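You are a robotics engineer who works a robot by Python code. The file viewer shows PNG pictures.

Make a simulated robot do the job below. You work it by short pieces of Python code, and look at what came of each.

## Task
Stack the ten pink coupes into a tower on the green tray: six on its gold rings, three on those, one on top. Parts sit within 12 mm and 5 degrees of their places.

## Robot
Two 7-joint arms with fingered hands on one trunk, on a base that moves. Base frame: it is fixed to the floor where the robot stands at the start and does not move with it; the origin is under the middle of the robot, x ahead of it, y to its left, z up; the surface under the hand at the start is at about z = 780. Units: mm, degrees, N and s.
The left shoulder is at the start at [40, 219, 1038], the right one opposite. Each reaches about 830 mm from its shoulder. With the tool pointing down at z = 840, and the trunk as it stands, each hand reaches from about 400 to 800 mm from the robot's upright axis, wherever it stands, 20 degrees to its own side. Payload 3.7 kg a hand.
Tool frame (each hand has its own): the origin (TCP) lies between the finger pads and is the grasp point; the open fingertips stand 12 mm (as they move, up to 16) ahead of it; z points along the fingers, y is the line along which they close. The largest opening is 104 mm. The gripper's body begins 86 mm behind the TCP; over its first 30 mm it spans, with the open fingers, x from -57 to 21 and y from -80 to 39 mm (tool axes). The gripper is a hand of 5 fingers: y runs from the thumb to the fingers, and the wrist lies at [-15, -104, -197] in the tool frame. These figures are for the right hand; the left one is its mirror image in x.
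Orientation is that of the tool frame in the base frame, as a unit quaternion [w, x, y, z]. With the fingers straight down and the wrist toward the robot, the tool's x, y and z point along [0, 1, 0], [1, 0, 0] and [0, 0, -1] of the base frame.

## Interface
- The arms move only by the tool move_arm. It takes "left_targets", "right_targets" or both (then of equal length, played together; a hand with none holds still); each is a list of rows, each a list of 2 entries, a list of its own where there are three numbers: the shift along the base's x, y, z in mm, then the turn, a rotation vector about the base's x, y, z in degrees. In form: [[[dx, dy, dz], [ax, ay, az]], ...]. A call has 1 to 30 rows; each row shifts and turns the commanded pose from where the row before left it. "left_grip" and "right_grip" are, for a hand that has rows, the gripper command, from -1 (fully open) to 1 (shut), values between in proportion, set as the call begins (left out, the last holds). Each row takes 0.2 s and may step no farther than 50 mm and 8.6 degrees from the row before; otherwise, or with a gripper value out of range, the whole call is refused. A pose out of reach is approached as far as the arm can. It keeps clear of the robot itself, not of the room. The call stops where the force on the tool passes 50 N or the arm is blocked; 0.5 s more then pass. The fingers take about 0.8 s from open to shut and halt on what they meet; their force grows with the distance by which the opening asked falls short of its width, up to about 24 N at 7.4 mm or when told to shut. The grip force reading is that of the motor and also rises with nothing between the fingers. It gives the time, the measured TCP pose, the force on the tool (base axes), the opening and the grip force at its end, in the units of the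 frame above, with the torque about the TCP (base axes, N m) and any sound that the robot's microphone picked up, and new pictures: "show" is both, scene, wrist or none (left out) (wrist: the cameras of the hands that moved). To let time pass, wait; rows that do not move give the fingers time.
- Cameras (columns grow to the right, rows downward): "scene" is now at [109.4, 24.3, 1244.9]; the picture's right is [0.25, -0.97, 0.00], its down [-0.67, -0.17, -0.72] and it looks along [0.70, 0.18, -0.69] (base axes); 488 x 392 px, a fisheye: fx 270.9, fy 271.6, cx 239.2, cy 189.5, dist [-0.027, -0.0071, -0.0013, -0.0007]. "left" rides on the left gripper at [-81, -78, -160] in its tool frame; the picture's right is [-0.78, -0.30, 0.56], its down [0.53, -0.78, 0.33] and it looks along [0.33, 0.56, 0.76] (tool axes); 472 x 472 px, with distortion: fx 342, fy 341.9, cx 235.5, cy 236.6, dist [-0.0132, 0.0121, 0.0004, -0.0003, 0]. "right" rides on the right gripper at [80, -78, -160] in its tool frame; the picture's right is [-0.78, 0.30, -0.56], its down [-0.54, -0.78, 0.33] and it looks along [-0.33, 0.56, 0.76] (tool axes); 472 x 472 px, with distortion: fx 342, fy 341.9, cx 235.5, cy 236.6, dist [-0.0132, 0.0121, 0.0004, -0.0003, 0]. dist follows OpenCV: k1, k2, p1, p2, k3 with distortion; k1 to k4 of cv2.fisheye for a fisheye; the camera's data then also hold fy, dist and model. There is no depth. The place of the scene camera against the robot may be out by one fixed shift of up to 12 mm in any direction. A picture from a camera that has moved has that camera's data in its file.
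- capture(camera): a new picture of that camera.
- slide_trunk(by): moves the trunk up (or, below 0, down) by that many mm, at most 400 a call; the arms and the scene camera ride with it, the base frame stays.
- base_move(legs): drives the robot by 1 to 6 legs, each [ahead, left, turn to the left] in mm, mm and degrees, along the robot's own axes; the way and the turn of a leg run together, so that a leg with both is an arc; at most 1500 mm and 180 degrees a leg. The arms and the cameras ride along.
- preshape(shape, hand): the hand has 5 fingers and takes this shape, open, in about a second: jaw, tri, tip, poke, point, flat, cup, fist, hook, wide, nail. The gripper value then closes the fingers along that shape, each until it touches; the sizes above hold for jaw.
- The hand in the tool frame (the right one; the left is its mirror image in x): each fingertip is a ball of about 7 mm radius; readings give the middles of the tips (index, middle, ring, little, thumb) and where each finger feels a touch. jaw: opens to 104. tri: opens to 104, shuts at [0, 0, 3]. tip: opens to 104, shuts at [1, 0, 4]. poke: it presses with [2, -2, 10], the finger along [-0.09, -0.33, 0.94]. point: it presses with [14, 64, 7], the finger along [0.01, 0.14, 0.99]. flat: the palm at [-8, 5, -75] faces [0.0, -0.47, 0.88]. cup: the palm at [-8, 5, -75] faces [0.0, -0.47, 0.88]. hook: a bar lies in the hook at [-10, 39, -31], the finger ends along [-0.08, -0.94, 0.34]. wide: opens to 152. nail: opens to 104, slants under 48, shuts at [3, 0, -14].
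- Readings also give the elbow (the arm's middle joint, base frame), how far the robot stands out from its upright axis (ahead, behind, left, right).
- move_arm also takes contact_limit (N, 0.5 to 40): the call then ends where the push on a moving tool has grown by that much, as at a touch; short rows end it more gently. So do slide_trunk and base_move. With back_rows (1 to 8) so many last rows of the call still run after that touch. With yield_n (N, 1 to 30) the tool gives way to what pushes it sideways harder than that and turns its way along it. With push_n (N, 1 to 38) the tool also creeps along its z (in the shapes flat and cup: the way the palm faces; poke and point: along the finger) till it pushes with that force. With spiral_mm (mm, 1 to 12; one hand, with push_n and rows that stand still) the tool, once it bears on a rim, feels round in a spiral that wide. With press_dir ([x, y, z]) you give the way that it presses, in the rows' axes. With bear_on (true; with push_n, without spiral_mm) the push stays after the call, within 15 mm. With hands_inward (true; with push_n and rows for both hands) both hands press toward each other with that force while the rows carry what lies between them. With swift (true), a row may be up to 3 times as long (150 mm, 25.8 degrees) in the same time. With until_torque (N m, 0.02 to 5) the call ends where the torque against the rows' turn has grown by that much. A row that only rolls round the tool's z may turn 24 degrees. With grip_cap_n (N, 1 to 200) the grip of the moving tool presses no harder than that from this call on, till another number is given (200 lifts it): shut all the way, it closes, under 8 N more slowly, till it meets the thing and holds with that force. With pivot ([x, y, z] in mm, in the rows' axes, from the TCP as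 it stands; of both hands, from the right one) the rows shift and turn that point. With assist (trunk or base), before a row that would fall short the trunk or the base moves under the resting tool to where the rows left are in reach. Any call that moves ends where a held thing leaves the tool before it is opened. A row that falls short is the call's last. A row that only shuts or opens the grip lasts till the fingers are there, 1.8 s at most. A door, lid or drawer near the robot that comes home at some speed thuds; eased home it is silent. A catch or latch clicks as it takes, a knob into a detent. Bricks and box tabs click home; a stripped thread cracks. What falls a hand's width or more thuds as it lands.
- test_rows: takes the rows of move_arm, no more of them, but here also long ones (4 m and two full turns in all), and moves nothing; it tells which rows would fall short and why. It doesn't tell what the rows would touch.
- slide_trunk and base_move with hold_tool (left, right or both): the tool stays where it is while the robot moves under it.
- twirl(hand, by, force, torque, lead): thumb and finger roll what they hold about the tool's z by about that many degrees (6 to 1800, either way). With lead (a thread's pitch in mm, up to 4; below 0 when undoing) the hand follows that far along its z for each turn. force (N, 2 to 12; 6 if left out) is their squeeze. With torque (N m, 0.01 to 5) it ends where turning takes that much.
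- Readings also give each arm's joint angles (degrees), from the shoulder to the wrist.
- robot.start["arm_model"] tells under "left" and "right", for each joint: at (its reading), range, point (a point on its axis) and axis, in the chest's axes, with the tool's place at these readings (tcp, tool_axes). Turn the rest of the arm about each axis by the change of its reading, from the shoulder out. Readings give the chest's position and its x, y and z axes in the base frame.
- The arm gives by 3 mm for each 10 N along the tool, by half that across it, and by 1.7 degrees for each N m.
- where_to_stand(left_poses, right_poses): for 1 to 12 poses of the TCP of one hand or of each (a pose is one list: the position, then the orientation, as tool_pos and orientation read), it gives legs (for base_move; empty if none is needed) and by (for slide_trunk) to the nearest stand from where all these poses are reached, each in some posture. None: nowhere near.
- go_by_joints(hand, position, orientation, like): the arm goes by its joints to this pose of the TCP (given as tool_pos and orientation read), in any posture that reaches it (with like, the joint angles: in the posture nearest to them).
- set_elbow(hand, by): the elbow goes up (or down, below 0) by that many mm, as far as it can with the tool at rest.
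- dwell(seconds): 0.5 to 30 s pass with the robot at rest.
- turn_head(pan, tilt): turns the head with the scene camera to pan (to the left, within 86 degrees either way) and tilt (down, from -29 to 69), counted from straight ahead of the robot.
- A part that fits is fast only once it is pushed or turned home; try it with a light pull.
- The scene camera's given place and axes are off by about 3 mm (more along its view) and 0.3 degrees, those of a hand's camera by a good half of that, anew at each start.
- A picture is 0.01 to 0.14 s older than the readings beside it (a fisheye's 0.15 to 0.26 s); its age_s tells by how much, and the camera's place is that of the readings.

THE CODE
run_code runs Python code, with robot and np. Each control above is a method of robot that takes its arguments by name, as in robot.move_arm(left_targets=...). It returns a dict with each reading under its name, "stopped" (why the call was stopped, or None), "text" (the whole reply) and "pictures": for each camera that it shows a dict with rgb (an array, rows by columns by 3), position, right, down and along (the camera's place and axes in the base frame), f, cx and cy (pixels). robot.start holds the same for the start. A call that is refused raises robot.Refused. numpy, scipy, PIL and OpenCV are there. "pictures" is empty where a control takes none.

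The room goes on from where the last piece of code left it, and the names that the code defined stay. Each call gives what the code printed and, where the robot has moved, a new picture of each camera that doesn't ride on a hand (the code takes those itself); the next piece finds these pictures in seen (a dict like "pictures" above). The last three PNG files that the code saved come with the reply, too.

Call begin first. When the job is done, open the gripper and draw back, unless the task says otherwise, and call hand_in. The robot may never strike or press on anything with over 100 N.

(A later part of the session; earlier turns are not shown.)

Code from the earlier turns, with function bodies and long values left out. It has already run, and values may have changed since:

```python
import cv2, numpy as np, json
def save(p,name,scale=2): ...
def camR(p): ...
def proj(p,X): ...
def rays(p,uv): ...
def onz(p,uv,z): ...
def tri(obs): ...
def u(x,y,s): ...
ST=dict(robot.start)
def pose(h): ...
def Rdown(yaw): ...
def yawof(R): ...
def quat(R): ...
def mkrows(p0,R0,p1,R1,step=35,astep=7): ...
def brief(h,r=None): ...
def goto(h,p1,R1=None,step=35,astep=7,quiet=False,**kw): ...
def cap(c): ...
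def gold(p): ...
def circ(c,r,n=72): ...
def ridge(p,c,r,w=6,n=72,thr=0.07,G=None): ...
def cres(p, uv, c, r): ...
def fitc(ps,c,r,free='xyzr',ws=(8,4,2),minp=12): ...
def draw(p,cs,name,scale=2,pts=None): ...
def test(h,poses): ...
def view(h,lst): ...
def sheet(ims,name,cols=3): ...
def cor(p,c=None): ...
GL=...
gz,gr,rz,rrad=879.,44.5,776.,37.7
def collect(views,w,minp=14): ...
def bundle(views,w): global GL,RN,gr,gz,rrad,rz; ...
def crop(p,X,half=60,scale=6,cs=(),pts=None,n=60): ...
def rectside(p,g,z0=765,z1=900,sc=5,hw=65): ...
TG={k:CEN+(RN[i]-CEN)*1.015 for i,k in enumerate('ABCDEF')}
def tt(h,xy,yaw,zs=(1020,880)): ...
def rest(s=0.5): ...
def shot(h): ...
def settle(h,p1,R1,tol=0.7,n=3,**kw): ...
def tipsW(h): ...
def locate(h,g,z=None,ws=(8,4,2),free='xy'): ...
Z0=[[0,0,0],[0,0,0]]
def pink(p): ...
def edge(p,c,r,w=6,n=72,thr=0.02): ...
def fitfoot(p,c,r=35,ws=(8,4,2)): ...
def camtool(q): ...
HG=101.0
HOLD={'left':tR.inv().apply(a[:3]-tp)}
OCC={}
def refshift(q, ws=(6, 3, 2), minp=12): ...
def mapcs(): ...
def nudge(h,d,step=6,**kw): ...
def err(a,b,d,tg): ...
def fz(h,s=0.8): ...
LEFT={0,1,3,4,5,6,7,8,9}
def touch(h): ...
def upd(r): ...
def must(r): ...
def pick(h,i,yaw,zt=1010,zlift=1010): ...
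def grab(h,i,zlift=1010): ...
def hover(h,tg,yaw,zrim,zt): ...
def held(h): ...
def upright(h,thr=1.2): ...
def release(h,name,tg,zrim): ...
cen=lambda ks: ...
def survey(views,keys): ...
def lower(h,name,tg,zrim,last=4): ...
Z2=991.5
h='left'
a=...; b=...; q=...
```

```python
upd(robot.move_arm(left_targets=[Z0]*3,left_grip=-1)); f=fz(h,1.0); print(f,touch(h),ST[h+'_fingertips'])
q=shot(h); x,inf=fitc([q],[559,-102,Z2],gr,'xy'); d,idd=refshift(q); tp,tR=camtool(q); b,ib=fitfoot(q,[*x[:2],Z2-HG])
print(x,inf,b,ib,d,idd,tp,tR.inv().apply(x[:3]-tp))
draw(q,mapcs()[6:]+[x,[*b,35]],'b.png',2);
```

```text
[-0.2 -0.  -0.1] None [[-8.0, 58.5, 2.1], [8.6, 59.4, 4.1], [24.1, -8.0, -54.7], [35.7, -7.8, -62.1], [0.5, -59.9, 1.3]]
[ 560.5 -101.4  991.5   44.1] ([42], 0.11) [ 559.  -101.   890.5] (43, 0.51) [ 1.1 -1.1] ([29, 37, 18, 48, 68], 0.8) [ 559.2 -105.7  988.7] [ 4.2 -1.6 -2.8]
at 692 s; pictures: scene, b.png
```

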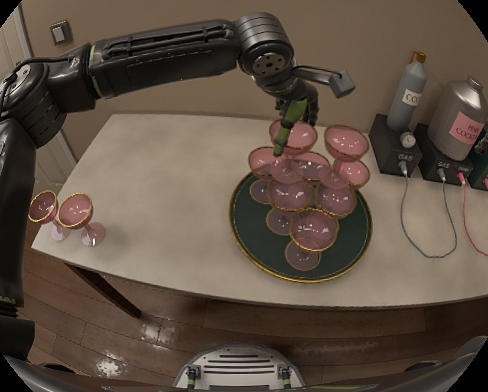

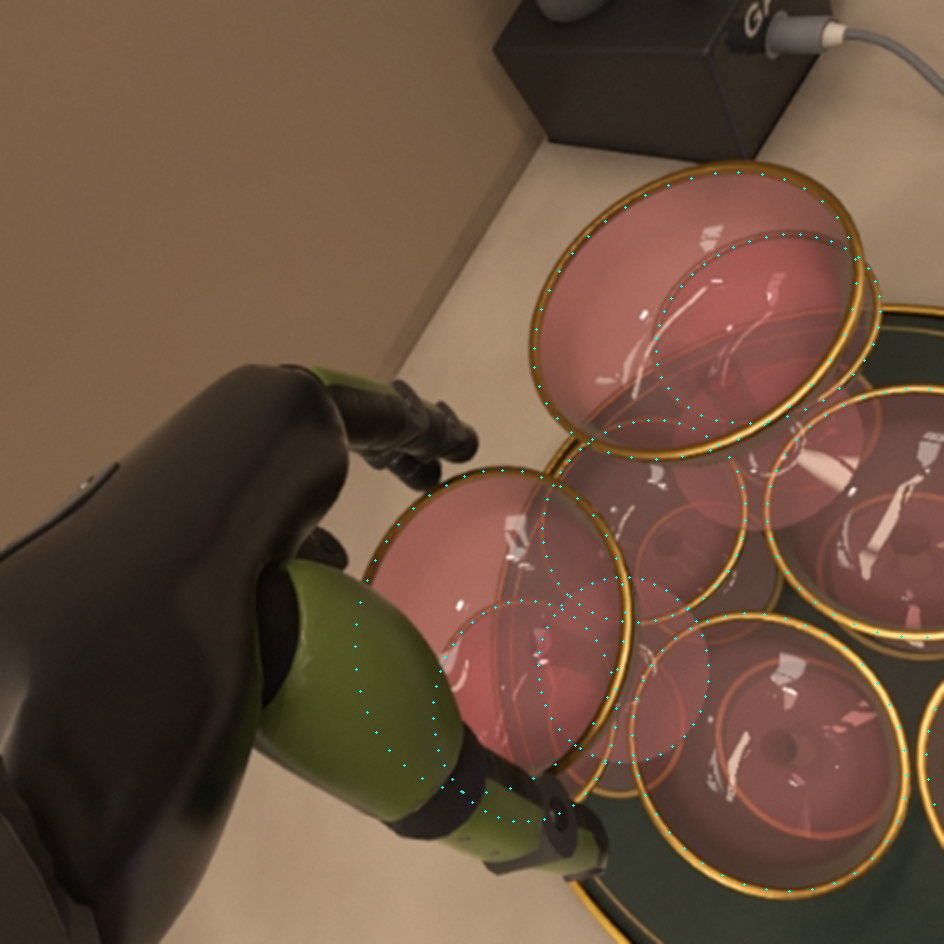

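```python
want=np.array([-0.7,0.6,-4.2])
for k in range(3):
    o=tR.inv().apply(x[:3]-tp); print('offset',o)
    if np.linalg.norm(o-want)<0.9: break
    must(nudge(h,tR.apply(o-want),step=1)); rest()
    q=shot(h); x,inf=fitc([q],x[:3],gr,'xy'); tp,tR=camtool(q)
print('offset',tR.inv().apply(x[:3]-tp))
upd(robot.move_arm(left_targets=[Z0],left_grip=1,grip_cap_n=6)); f=fz(h,1.5); print(f,ST[h+'_opening'],ST[h+'_gripper_force'],touch(h),ST[h+'_fingertips'])
q=shot(h); tp,tR=camtool(q); x,inf=fitc([q],x[:3],gr,'xy'); HOLD[h]=tR.inv().apply(x[:3]-tp); print(HOLD[h]); a,b,d,q=held(h)
assert ST[h+'_gripper_force']>4
must(nudge(h,[0,0,4],step=0.7)); f=fz(h,1.5); print(f)
a,b,d,q=held(h); rest(); a,b,d,q=held(h)
draw(q,mapcs()[6:]+[a,[*b,35]],'b.png',2);
```

```text
offset [ 4.2 -1.6 -2.8]
offset [-0.5  0.2 -4. ]
offset [-0.5  0.2 -4. ]
[ 0.2 -0.3  0. ] 81.3 5.7 [[-9.0, 45.0, -8.2], [7.5, 41.6, 3.1], None, None, [0.1, -42.9, -9.8]] [[-9.1, 49.4, 3.7], [9.1, 46.6, 4.2], [24.6, -5.7, -63.6], [36.0, -6.3, -69.4], [-0.1, -47.6, 3.2]]
[-0.3  1.5 -4.1]
 rim [ 559.7 -103.1  991.6] ([42], 0.17) foot [ 557.9 -102.1  890.6] (35, 0.44) shift [-1. -2.] ([28, 38, 18, 37, 67], 0.85) dev [-0.  0.  0.] dev3 [ 0.  0. -0.]
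[ 0.2  0.1 -1.5]
 rim [ 560.4 -101.8  995.1] ([44], 0.41) foot [559.5 -99.  894.1] (43, 0.42) shift [-0.4 -1.4] ([24, 36, 20, 38, 68], 0.73) dev [-0.6  0.2  0. ] dev3 [-0.6  0.2 -0. ]
 rim [ 560.6 -101.4  995.1] ([41], 0.31) foot [559.8 -98.5 894.1] (44, 0.31) shift [-0.4 -1.3] ([24, 36, 17, 38, 67], 0.81) dev [-0.5  0.5  0. ] dev3 [-0.6  0.5  0.1]
at 706 s; pictures: scene, b.png
```

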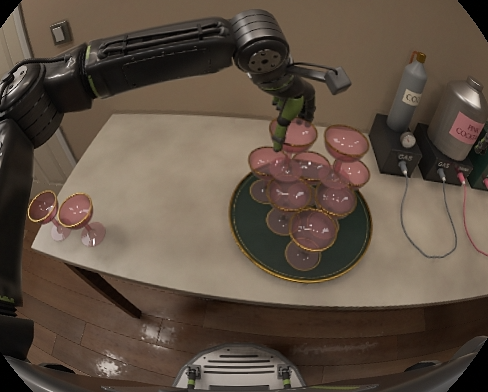

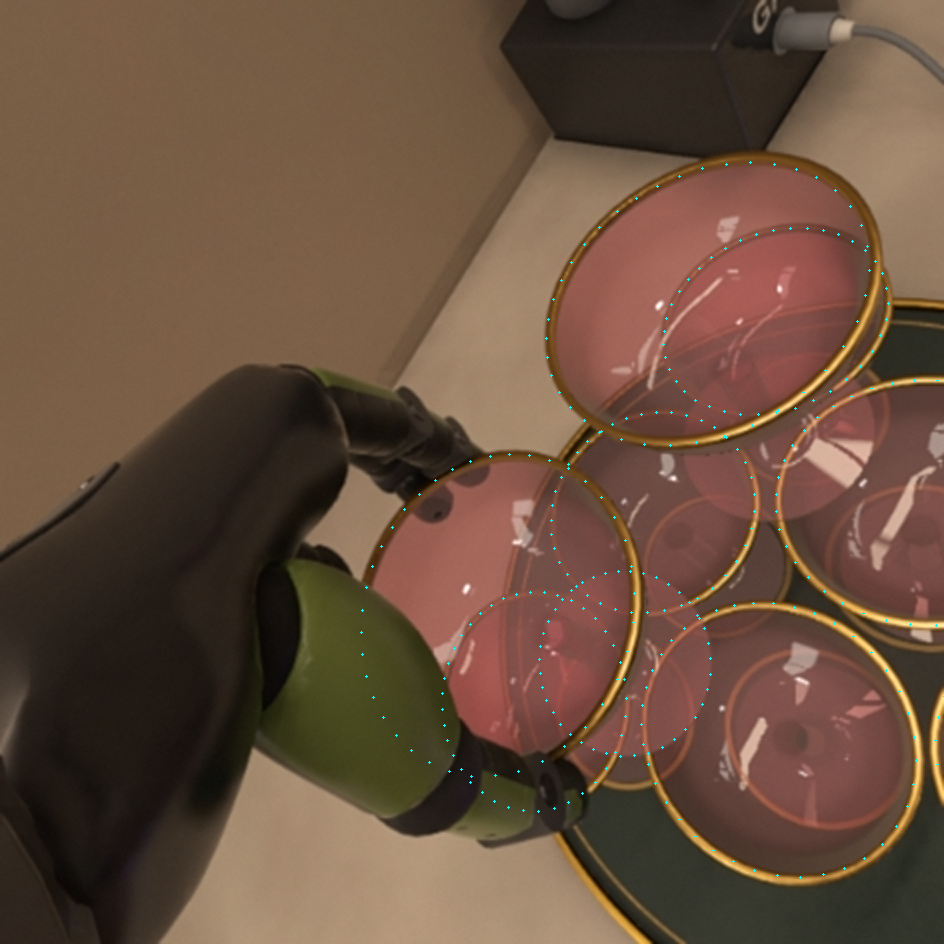

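```python
def setdown(h,tg,n=18):
    f0=fz(h,1.5); print('free',f0); assert f0[2]<-0.8
    for k in range(n):
        must(nudge(h,[0,0,-0.5])); f=fz(h); print(' ',pose(h)[0],f)
        if f[2]>-0.05: break
    else: raise RuntimeError('no contact')
    a,b,d,q=held(h); print('down err',err(a,None,d,tg),'z',a[2]); draw(q,mapcs()[6:]+[a,[*b,35]],'b.png',2)
e=err(a,None,d,TG['P']); print(e)
must(nudge(h,[*e,0],step=0.8)); rest(1.0); a,b,d,q=held(h); e=err(a,None,d,TG['P']); print(e)
if np.linalg.norm(e)>1.0: must(nudge(h,[*(e*0.7),0],step=0.8))
setdown(h,TG['P'])
```

```text
[-1.7 -8. ]
 rim [ 557.5 -109.6  994.7] ([44], 0.23) foot [ 555.2 -109.1  893.7] (42, 0.38) shift [-0.8 -0.9] ([17, 36, 20, 46, 68], 0.7) dev [-0.2  0.2  0. ] dev3 [ 0.2  0.1 -0.6]
[0.9 0.7]
free [ 0.  -0.  -1.4]
  [ 557.6 -108.9  991. ] [-0.1  0.2 -1.3]
  [ 556.7 -108.3  989.8] [ 0.2 -0.  -1.4]
  [ 556.7 -108.3  989.8] [ 0.   0.1 -1.2]
  [ 558.9 -108.   988.5] [ 0.3 -0.  -1.3]
  [ 557.9 -108.6  988.5] [ 0.4 -0.1 -1.2]
  [ 557.4 -108.6  989.4] [ 0.1 -0.1 -1.4]
  [ 557.4 -108.6  989.4] [-0.2 -0.1 -1.4]
  [ 557.7 -108.5  988.9] [ 0.4  0.3 -0.4]
  [ 557.7 -108.5  988.9] [ 0.4  0.1 -0.4]
  [ 557.7 -108.5  988.9] [ 0.1  0.2 -0.1]
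  [ 557.7 -108.5  988.9] [ 0.   0.5 -0.1]
  [ 558.4 -107.2  986.3] [-0.2  0.3  2.4]
 rim [ 558.8 -108.5  992.9] ([43], 0.18) foot [ 557.1 -107.4  891.9] (43, 0.28) shift [-0.3 -0.7] ([23, 37, 18, 37, 53], 1.0) dev [0.  0.3 0. ] dev3 [-0.3  0.4  0.4]
down err [ 0.2 -0.3] z 992.9228269290189
at 733 s; pictures: scene, b.png
```

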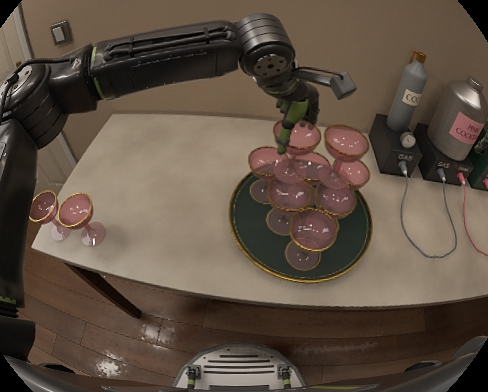

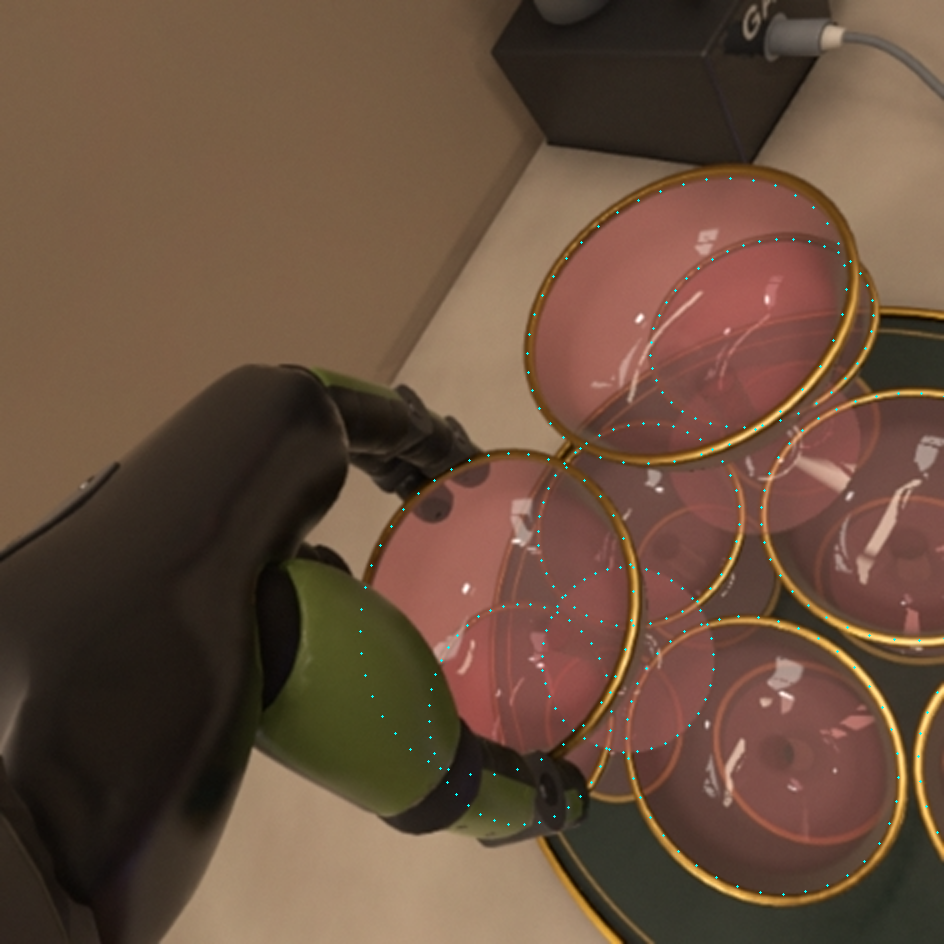

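```python
release('left','P',TG['P'],Z2)
def fit5(views,c,ws=(5,3,2)):
    return fitc(views,c,gr,'xyz',ws=ws,minp=20)
for k in range(3):
    q=shot(h); print(ST['t'],[(kk,fitc([q],OCC[kk],gr,'xy',ws=(5,3,2))[0][:2]) for kk in 'PQDE']); rest(5)
must(goto('left',[*pose('left')[0][:2],1110],step=20,quiet=True))
V=[q]
for p,y in (([520,-100,1110],-75),([520,-60,1110],-40),([540,-130,1110],-15)):
    t=test('left',[(p,Rdown(y))])
    if 'every row' not in t['text']: print(t['text'][:200]); continue
    must(goto('left',p,Rdown(y),step=25,astep=6,quiet=True)); rest(); V.append(shot('left'))
o=survey(V,'ABCDEFPQ')
sheet([draw(q,mapcs()[6:],None,1) for q in V[1:]]+[cv2.resize(draw(shot('scene'),mapcs()[6:],None,2)[200:672,380:852],(472,472))],'a.png',2)
```

```text
open 101.7 None [ 0.2 -0.2  0.4] [[-8.9, 58.5, 2.9], [9.1, 59.1, 3.2], [24.8, -6.9, -54.9], [37.2, -8.1, -62.7], [-0.1, -59.5, 1.5]]
placed P [ 558.6 -107.   991.5] ([64], 0.17) free z [ 558.4 -106.6  991.6   44.1] off target [-0.7  1.1] [-0.2  0.4] ([21, 28, 14, 58, 12, 55], 0.59)
742.0 [('P', array([ 558.4, -106.5])), ('Q', array([ 544. , -202.1])), ('D', array([503.2, -99.2])), ('E', array([ 490.5, -193. ]))]
749.0 [('P', array([ 558.4, -106.5])), ('Q', array([ 544.1, -202.1])), ('D', array([503.3, -99.2])), ('E', array([ 491.9, -194.2]))]
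754.7 [('P', array([ 558.4, -106.5])), ('Q', array([ 544. , -202.1])), ('D', array([503.2, -99.2])), ('E', array([ 491.8, -194.2]))]
A [592.7 -66.1 887.6] -> [591.6 -66.9] [0. 0.] 1 3d [593.2 -66.6 884.4]
B [ 579.7 -158.8  887.6] -> [ 579.7 -158.8] None 0 3d [ 578.6 -157.4  890.5]
C [ 565.3 -252.4  887.6] -> [ 565.3 -252.4] None 0 3d [ 564.9 -252.9  884.7]
D [ 504.5 -100.3  887.6] -> [ 502.9 -100. ] [0.7 0.6] 4 3d [502.8 -99.8 888.5]
E [ 491.  -194.9  887.6] -> [ 490.7 -196. ] [0.7 0. ] 2 3d [ 490.  -194.2  892. ]
F [ 418.1 -135.8  887.6] -> [ 420.2 -135.4] [0. 0.] 1 3d [ 417.3 -135.   890.8]
P [ 558.6 -107.   991.5] -> [ 557.9 -107.5] [0.5 0.9] 4 3d [ 557.  -107.7  993.7]
Q [ 544.4 -202.2  991.5] -> [ 543.3 -202.9] [0.5 0.9] 4 3d [ 542.3 -202.   993.8]
at 772 s; pictures: scene, c.png, a.png
```

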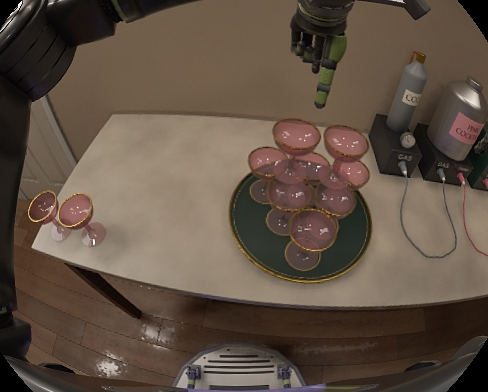

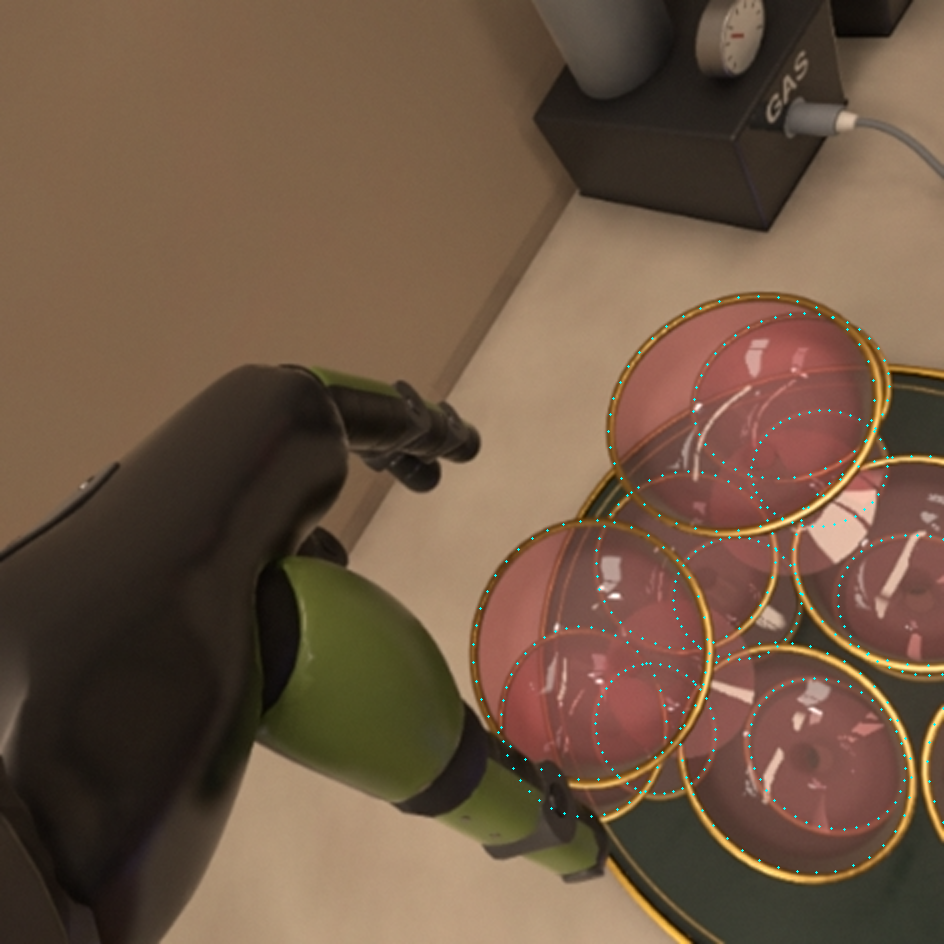

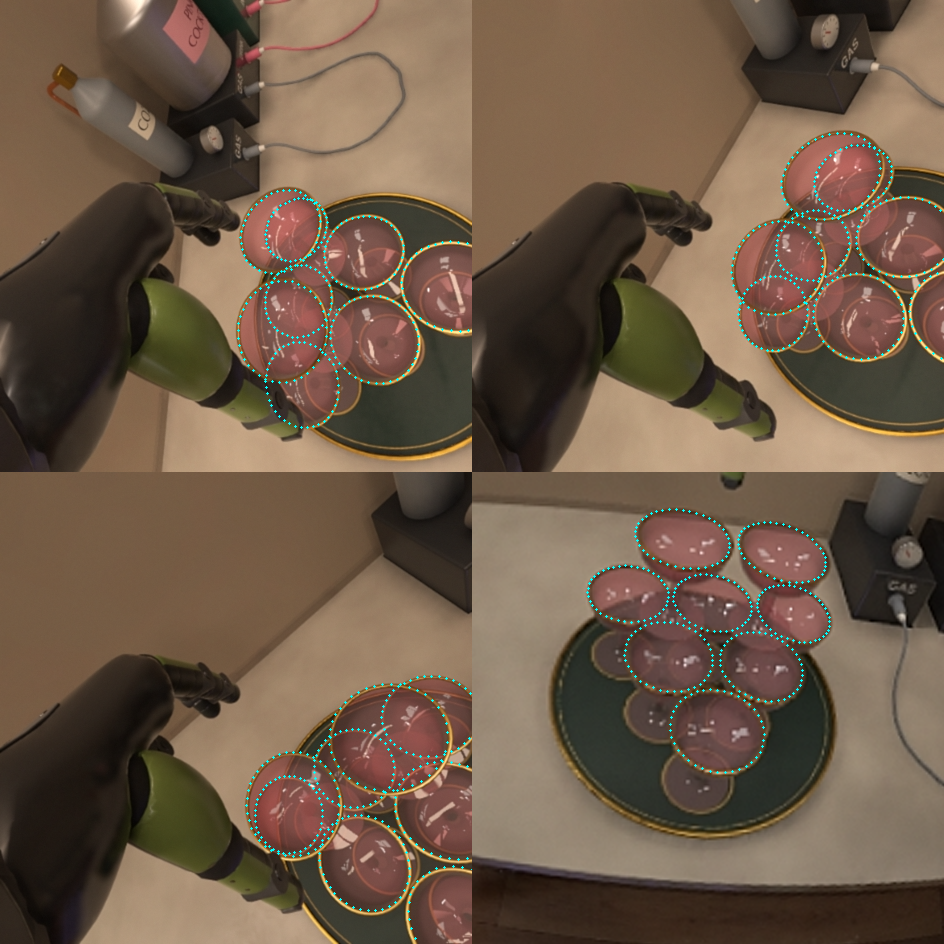

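```python
Z2=992.3
OCC['P']=np.array([558.0,-107.3,Z2]); OCC['Q']=np.array([543.6,-202.4,Z2]); OCC['D'][:2]=[503.7,-100.1]
def grab(h,i,zlift=1010):
    g=GL[i]
    for k in range(3):
        x,inf,q=locate(h,g); tp,tR=camtool(q); o=tR.inv().apply(x[:3]-tp); print('offset',o)
        if np.linalg.norm(o-want)<0.9: break
        assert np.linalg.norm(o-want)<5
        must(nudge(h,tR.apply(o-want),step=1)); rest()
    upd(robot.move_arm(**{h+'_targets':[Z0],h+'_grip':1},grip_cap_n=6)); rest(1.5)
    print('grip',ST[h+'_opening'],ST[h+'_gripper_force'],touch(h))
    assert 76<ST[h+'_opening']<92 and ST[h+'_gripper_force']>4
    upd(robot.move_arm(**{h+'_targets':[Z0]*3,h+'_grip':1},grip_cap_n=8)); f=fz(h,1.2)
    print('grip',f,ST[h+'_opening'],ST[h+'_gripper_force'],touch(h),ST[h+'_fingertips'])
    q0=shot(h); tp0,_=camtool(q0)
    must(upd(robot.move_arm(**{h+'_targets':[[[0,0,2],[0,0,0]]]*4+[[[0,0,4],[0,0,0]]]*3}))); f=fz(h,1.2)
    q=shot(h); tp,tR=camtool(q)
    a,ia=fitc([q],[*g,gz+tp[2]-tp0[2]],gr,'xyz'); b,ib=fitfoot(q,[*g,a[2]-HG]); HOLD[h]=tR.inv().apply(a[:3]-tp)
    print('lift F',f,'rim',a,ia,'foot',b,ib,'HOLD',HOLD[h]); draw(q,[a,[*b,35]],'a.png',2)
    assert f[2]<-0.8 and np.linalg.norm(a[:2]-b[:2])<4
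    LEFT.discard(i)
    must(goto(h,[*pose(h)[0][:2],zlift],step=18))
must(goto('left',[500,200,1100],Rdown(-10),step=30,quiet=True))
pick('left',1,-3,zt=1020,zlift=1040)
must(goto('left',[480,150,1120],Rdown(-70),step=20,astep=4))
for k in range(3): rest(); a,b,d,q=held('left'); print(a[:2]-b[:2])
draw(q,[a,[*b,35]],'b.png',2);
```

```text
935 [461.5 353.5 880.9  44.1] ([60], 0.61)
Traceback (most recent call last):
  File "code48", line 25, in <module>
    pick('left',1,-3,zt=1020,zlift=1040)
    ~~~~^^^^^^^^^^^^^^^^^^^^^^^^^^^^^^^^
  File "code21", line 24, in pick
    assert inf[0][0]>35 and inf[1]<0.6 and np.linalg.norm(x[:2]-g)<8
           ^^^^^^^^^^^^^^^^^^^^^^^^^^^^^^^^^^^^^^^^^^^^^^^^^^^^^^^^^
AssertionError
at 783 s; pictures: scene, a.png
```

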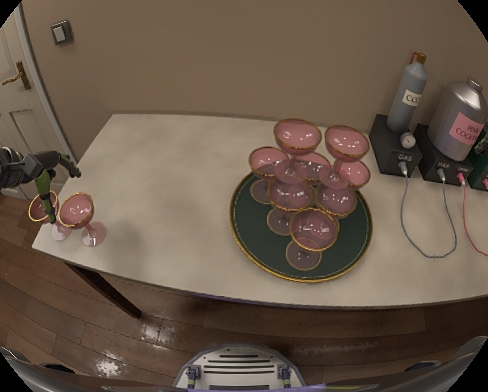

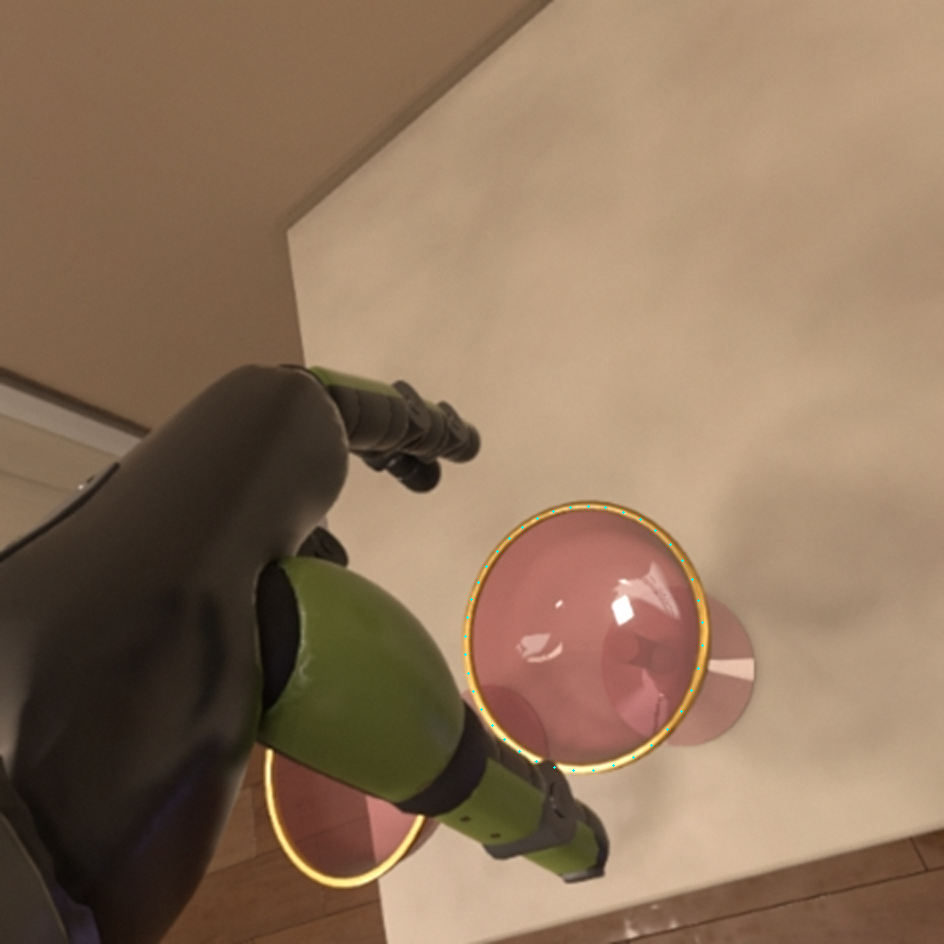

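```python
def descend(h,i,zlift):
    g=GL[i].copy()
    x,inf,q=locate(h,g); print('935',x,inf); draw(q,[[*g,gz,gr]],'a.png',2)
    assert inf[0][0]>35 and inf[1]<1.0 and np.linalg.norm(x[:2]-g)<8
    g=x[:2]; tp,tR=camtool(q); tp=(tp+pose(h)[0])/2
    must(nudge(h,np.array([*g,902])-tp,step=8)); rest()
    x,inf,q=locate(h,g); tp,tR=camtool(q); print('902',x,inf,tp,'elbow',ST[h+'_elbow']); draw(q,[[*g,gz,gr]],'a.png',2)
    assert inf[0][0]>28 and inf[1]<1.1 and np.linalg.norm(x[:2]-g)<3
    e=x[:2]-tp[:2]; assert np.linalg.norm(e)<5
    must(nudge(h,[*e,-5],step=3))
    must(nudge(h,[0,0,877-(tp[2]+pose(h)[0][2]+5)/2+5],step=2.5,contact_limit=3)); rest()
    x,inf,q=locate(h,g); tp,tR=camtool(q); print('877',x,inf,tp,pose(h)[0]); draw(q,[[*g,gz,gr]],'a.png',2)
    assert inf[0][0]>25 and inf[1]<1.2 and np.linalg.norm(x[:2]-tp[:2])<3.5
    GL[i]=x[:2]
    return grab(h,i,zlift)
descend('left',1,1040)
must(goto('left',[480,150,1120],Rdown(-70),step=20,astep=4))
for k in range(3): rest(); a,b,d,q=held('left'); print(a[:2]-b[:2])
draw(q,[a,[*b,35]],'b.png',2);
```

```text
935 [461.5 353.4 880.9  44.1] ([61], 0.59)
902 [462.4 354.  880.9  44.1] ([46], 0.34) [461.3 351.3 903. ] elbow [114.8, 534.5, 1104.4]
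877 [463.1 354.8 880.9  44.1] ([43], 0.33) [463.  355.  878.2] [463.2 354.6 877.6]
offset [-0.3  0.1 -2.6]
offset [-1.2 -0.8 -5.7]
offset [-0.7  1.7 -4.4]
grip 84.4 6.1 [[-9.1, 45.3, -9.0], [7.1, 41.8, 2.3], None, None, [-0.5, -43.4, -8.5]]
grip [-0.1  0.2  0.4] 84.0 8.5 [[-8.8, 45.1, -8.7], [7.3, 41.0, 3.2], None, None, [-0.9, -43.0, -9.4]] [[-8.3, 50.8, 5.6], [9.3, 46.3, 4.0], [24.9, -3.3, -65.3], [36.7, -5.4, -70.4], [0.9, -47.0, 2.9]]
lift F [ 0.1  0.1 -1.4] rim [463.5 353.4 902.3  44.1] ([43], 0.19) foot [461.8 355.3 801.3] (67, 0.24) HOLD [-1.6  1.  -4.7]
left t 810.4 [ 462.3  356.1 1041.6] yaw -3.2 tilt 0.5 F [-0.8, 0.1, -1.3] op 84.5 gf 7.7 stop None
left t 815.1 [ 479.3  150.7 1117.8] yaw -69.5 tilt 0.3 F [-0.3, 0.8, -1.5] op 82.9 gf 8.2 stop None
 rim [ 478.2  146.6 1122.2] ([40], 0.34) foot [ 476.8  147.4 1021.2] (66, 0.24) shift [-0.1 -2. ] ([41, 21, 47, 48, 64, 67, 66], 0.37) dev [ 1.  -1.3  0. ] dev3 [ 1.2 -1.5 -0.5]
[ 1.3 -0.8]
 rim [ 478.1  146.7 1122.2] ([40], 0.33) foot [ 477.   147.4 1021.2] (66, 0.25) shift [-0.1 -1.9] ([41, 20, 45, 48, 65, 67, 65], 0.36) dev [ 1.  -1.2  0. ] dev3 [ 1.4 -1.7 -0.9]
[ 1.1 -0.8]
 rim [ 478.1  147.  1122.2] ([37], 0.32) foot [ 479.3  148.5 1021.2] (66, 0.39) shift [-0.1 -1.9] ([12, 41, 18, 45, 48, 62, 68, 65], 0.36) dev [ 1.  -0.8  0. ] dev3 [ 0.3 -0.1  1.3]
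[-1.1 -1.5]
at 819 s; pictures: scene, a.png, b.png
```

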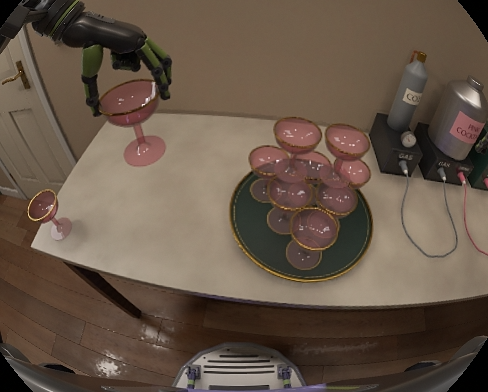

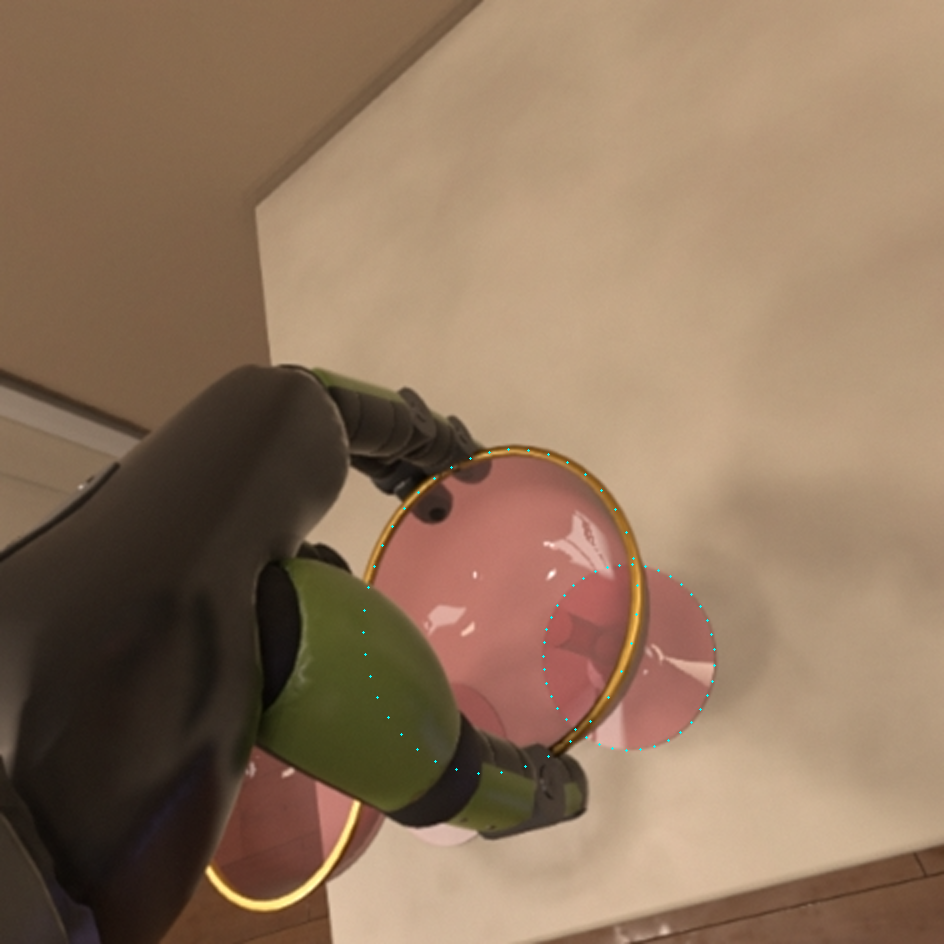

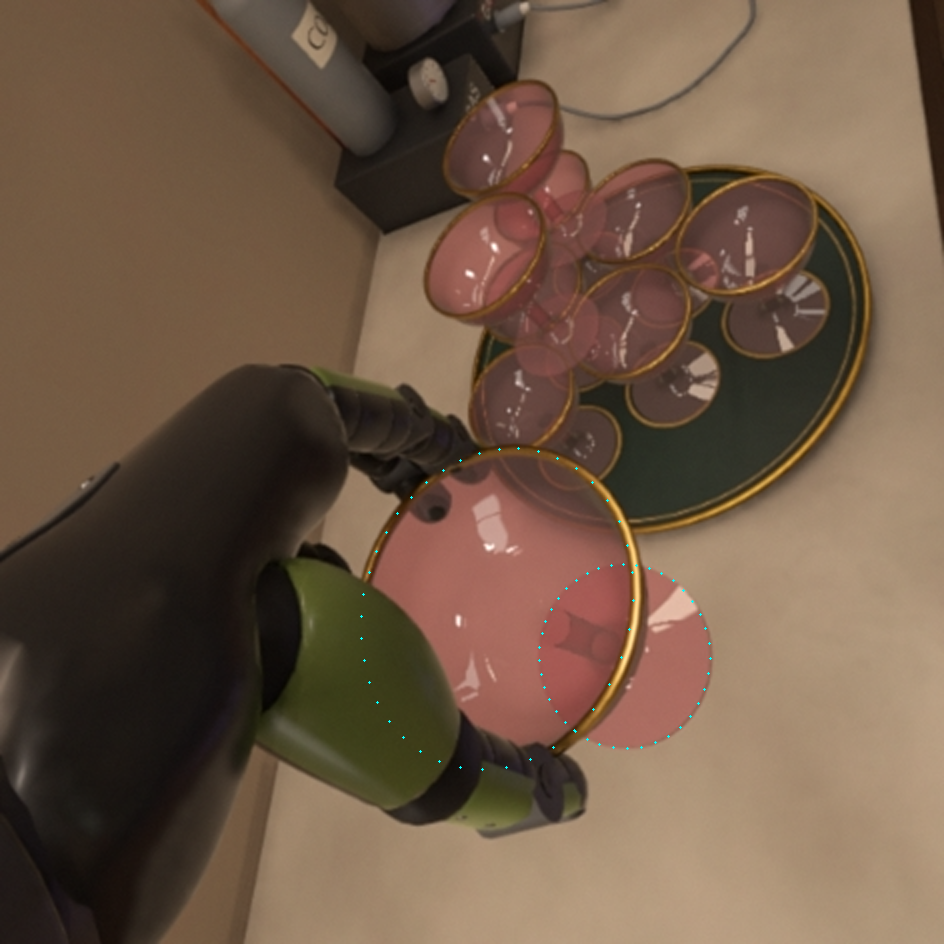

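```python
TG['T']=np.array([469.9,-143.5]); h='left'
tp,tR=camtool(q); HOLD[h]=tR.inv().apply(a[:3]-tp)
hover(h,TG['T'],-98,Z2,1120)
def approach(h,tg,zrim,stages=((45,8),(20,4),(8,2.5))):
    rest(); a,b,d,q=held(h); e=err(a,None,d,tg); assert np.linalg.norm(e)<7
    must(nudge(h,[*e,0],step=3))
    for dz,st in stages:
        if a[2]-zrim<dz+2: continue
        must(nudge(h,[0,0,zrim+dz-a[2]],step=st,contact_limit=3)); rest()
        a,b,d,q=held(h); e=err(a,None,d,tg); print(dz,'err',e,'lean',a[:2]-b[:2]); assert np.linalg.norm(e)<5
        if np.linalg.norm(e)>0.6: must(nudge(h,[*(e*0.7),0],step=2))
    rest(1.0); a,b,d,q=held(h); print('err',err(a,None,d,tg),'lean',a[:2]-b[:2]); draw(q,mapcs()[6:]+[a,[*b,35]],'b.png',2)
    return a,b,d,q
a,b,d,q=approach(h,TG['T'],Z2)
```

```text
left t 825.2 [ 472.3 -142.9 1123.9] yaw -98.1 tilt 0.2 F [0.9, 0.4, -2.2] op 85.0 gf 8.0 stop None
 rim [ 471.7 -145.3 1129.1] ([38], 0.55) foot [ 471.9 -144.2 1028.1] (51, 0.96) shift [ 2.5 -1.3] ([18, 53, 60, 36], 0.58) dev [0.3 0.2 0. ] dev3 [-0.   1.5  1.8]
err [ 0.6 -0.1] elbow [394.1, 215.3, 1213.6] [108.7, 2.1, -75.1, 68.1, 119.1, -77.5, -26.0]
 rim [ 471.2 -144.7 1129.1] ([39], 0.51) foot [ 471.8 -144.1 1028.1] (52, 1.04) shift [ 2.5 -1.2] ([17, 54, 62, 35], 0.58) dev [-0.2  0.6  0. ] dev3 [-0.4  1.6  1.8]
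 rim [ 471.6 -143.4 1033. ] ([39], 0.49) foot [ 475.2 -142.6  932. ] (34, 0.53) shift [1.3 0.6] ([47, 39, 15, 20], 0.35) dev [0.2 0.9 0. ] dev3 [0.1 1.3 0.5]
45 err [-0.4  0.5] lean [-3.6 -0.7]
 rim [ 470.9 -144.2 1014.1] ([38], 0.54) foot [ 473.5 -143.4  913.1] (54, 0.54) shift [ 1.3 -0.1] ([34, 41, 22], 0.44) dev [-0.1  1.3  0. ] dev3 [ 0.   1.  -0.4]
20 err [0.2 0.6] lean [-2.6 -0.8]
 rim [ 471.8 -142.9 1000. ] ([39], 0.36) foot [ 471.  -140.3  899. ] (48, 0.65) shift [1.6 1.1] ([34, 39, 20], 0.29) dev [0.4 0.3 0. ] dev3 [ 0.4  0.3 -0.1]
8 err [-0.3  0.5] lean [ 0.8 -2.6]
 rim [ 471.3 -143.  1000. ] ([39], 0.4) foot [ 470.3 -140.7  899. ] (49, 0.74) shift [1.5 1. ] ([34, 38, 21], 0.29) dev [-0.   0.4  0. ] dev3 [ 0.   0.3 -0.1]
err [0.1 0.5] lean [ 1.  -2.3]
at 843 s; pictures: scene, b.png
```

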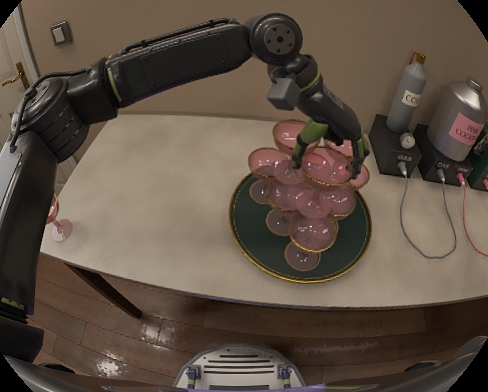

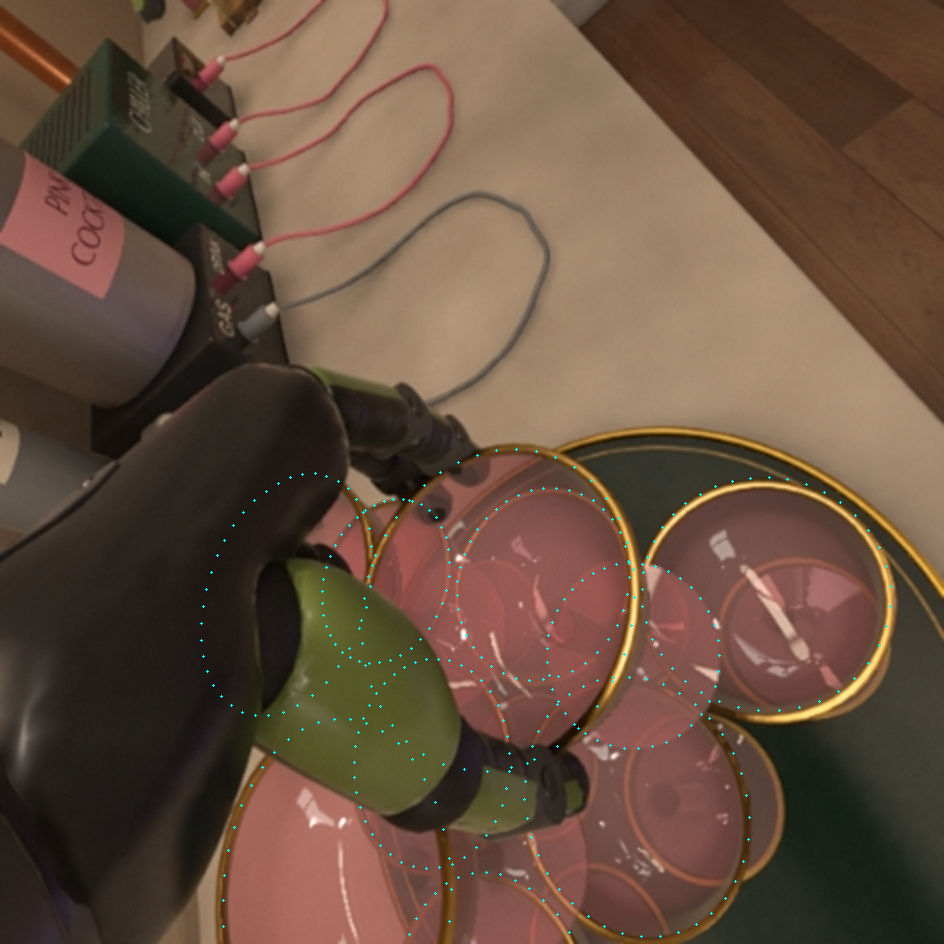

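```python
must(nudge(h,[0,0.3,-3.5],step=1)); rest(); a,b,d,q=held(h); print('err',err(a,None,d,TG['T']),'lean',a[:2]-b[:2])
assert np.linalg.norm(err(a,None,d,TG['T']))<2.5
setdown(h,TG['T'])
```

```text
rim [ 470.4 -142.8  996.8] ([38], 0.58) foot [ 471.6 -141.3  895.8] (42, 0.37) shift [ 1.6 -0.2] ([34, 42, 16], 0.44) dev [-0.1  0.7  0. ] dev3 [-0.2  1.1  0.6]
err [ 1.1 -0.9] lean [-1.2 -1.5]
free [-0.2 -0.  -1.5]
  [ 471.2 -142.9  991. ] [ 0.1  0.1 -1.5]
  [ 472.2 -142.7  990.1] [-0.   0.1 -1.3]
  [ 471.5 -143.1  989.6] [ 0.2  0.2 -1.4]
  [ 472.4 -142.9  989.2] [-0.1 -0.2 -1.6]
  [ 472.5 -142.8  989.2] [-0.1  0.1 -1.2]
  [ 471.3 -143.1  988.5] [-0.1 -0.3 -1.5]
  [ 470.6 -141.7  988.3] [ 0.1 -0.  -1. ]
  [ 470.6 -141.7  988.3] [-0.1 -0.  -1. ]
  [ 471.8 -144.2  987.6] [0.2 0.  1.4]
 rim [ 469.7 -144.5  992.3] ([39], 0.82) foot [ 470.8 -144.1  891.3] (46, 0.65) shift [ 0.6 -0.4] ([30, 39], 0.32) dev [-0.1  0.3  0. ] dev3 [-0.3  0.8  0.7]
down err [0.8 0.6] z 992.2730908353398
at 863 s; pictures: scene, b.png
```

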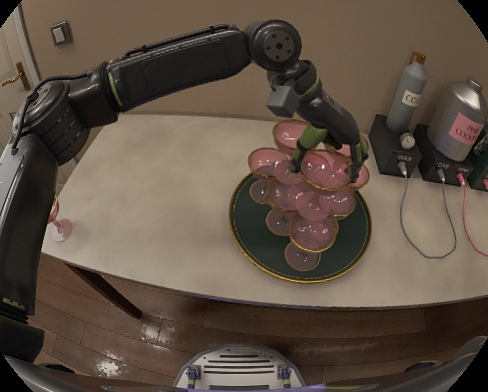

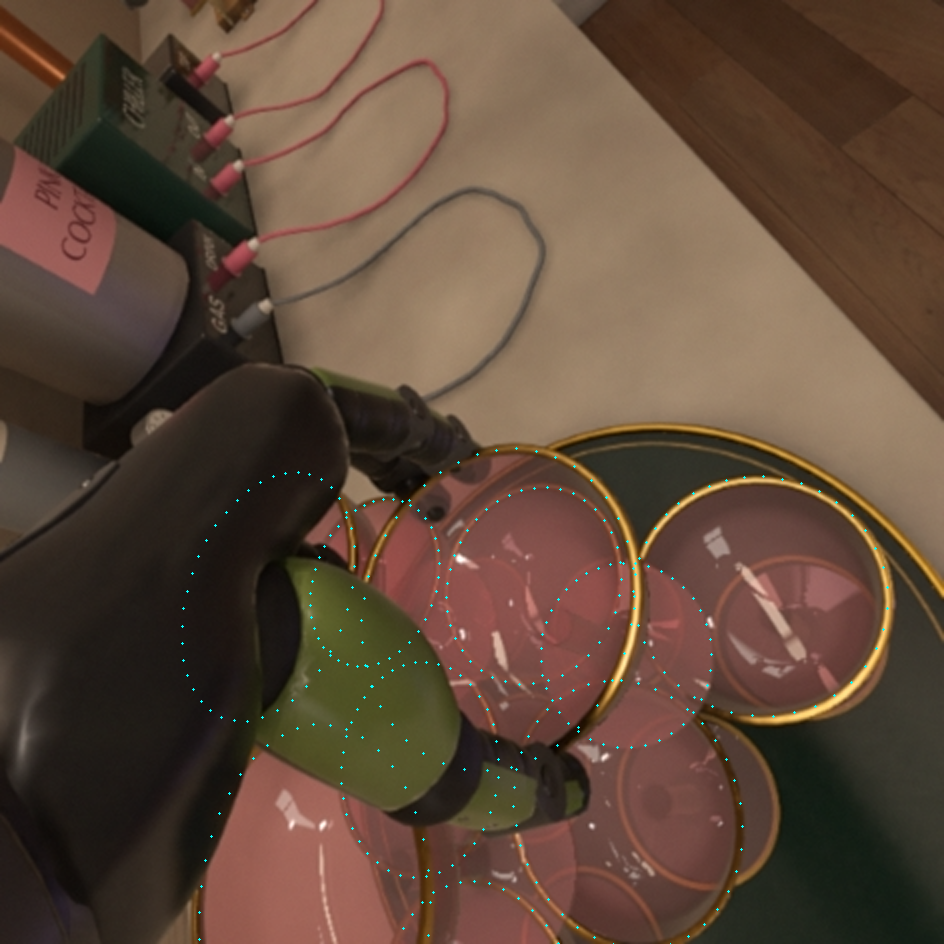

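```python
release('left','T',TG['T'],Z2)
must(goto('left',[*pose('left')[0][:2],1120],step=20,quiet=True))
V=[]
for p,y in (([500,-100,1120],-75),([500,-80,1120],-40),([500,-30,1120],-40)):
    t=test('left',[(p,Rdown(y))])
    if 'every row' not in t['text']: print(t['text'][:200]); continue
    must(goto('left',p,Rdown(y),step=25,astep=6,quiet=True)); rest(); V.append(shot('left'))
o=survey(V,'PQT')
sheet([draw(q,mapcs()[6:],None,1) for q in V]+[cv2.resize(draw(shot('scene'),mapcs()[6:],None,2)[200:672,380:852],(472,472))],'b.png',2)
must(goto('left',[480,250,1100],Rdown(-15),step=30,quiet=True))
must(goto('left',[*GL[0],1020],Rdown(0),step=30,quiet=True))
must(goto('left',[*GL[0],935],Rdown(0),step=20,quiet=True)); rest()
descend('left',0,1040)
```

```text
open 96.7 None [ 0.   0.1 -0.1] [[-8.8, 59.5, 3.1], [9.6, 58.6, 4.1], [25.5, -7.1, -55.5], [35.8, -7.7, -61.0], [-0.5, -60.2, 0.7]]
placed T [ 470.2 -142.5  992.3] ([69], 0.37) free z [ 470.2 -142.   992.4   44.1] off target [0.3 1. ] [0.  0.5] ([13, 38, 39, 32, 17], 0.56)
P [ 558.  -107.3  992.3] -> [ 557.3 -107.2] [1.1 0.8] 3 3d [ 557.2 -106.9  991.3]
Q [ 543.6 -202.4  992.3] -> [ 542.5 -202. ] [1.  0.8] 3 3d [ 542.2 -201.8  991.8]
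T [ 470.2 -142.5  992.3] -> [ 470.  -141.5] [0.9 0.9] 3 3d [ 469.5 -140.9  992.5]
935 [467.5 461.6 880.9  44.1] ([54], 0.41)
902 [468.2 462.  880.9  44.1] ([39], 0.28) [469.7 461.2 903.5] elbow [78.0, 538.0, 1101.5]
877 [469.2 463.2 880.9  44.1] ([40], 0.41) [467.9 462.6 877.9] [466.6 461.3 876.6]
offset [ 0.6  1.3 -3. ]
offset [-1.1  0.1 -4.6]
grip 83.7 6.5 [[-8.6, 43.7, -9.3], [6.6, 39.5, 3.4], None, None, [-1.6, -44.1, -8.7]]
grip [ 0.3  0.  -0. ] 82.2 8.3 [[-9.1, 43.9, -7.8], [8.2, 39.6, 2.7], None, None, [-0.8, -44.1, -9.2]] [[-9.2, 47.0, 4.1], [8.3, 44.8, 4.0], [24.6, -4.9, -65.7], [37.5, -6.4, -69.5], [0.0, -48.7, 2.5]]
lift F [ 0.2  0.1 -1.2] rim [466.8 461.1 900.7  44.1] ([38], 0.22) foot [466.9 460.9 799.7] (65, 0.24) HOLD [-1.9 -0.6 -6.2]
left t 921.2 [ 467.6  464.  1041.6] yaw -0.1 tilt 0.2 F [-0.2, -0.1, -1.6] op 82.6 gf 7.3 stop None
at 921 s; pictures: scene, c.png, b.png, a.png
```

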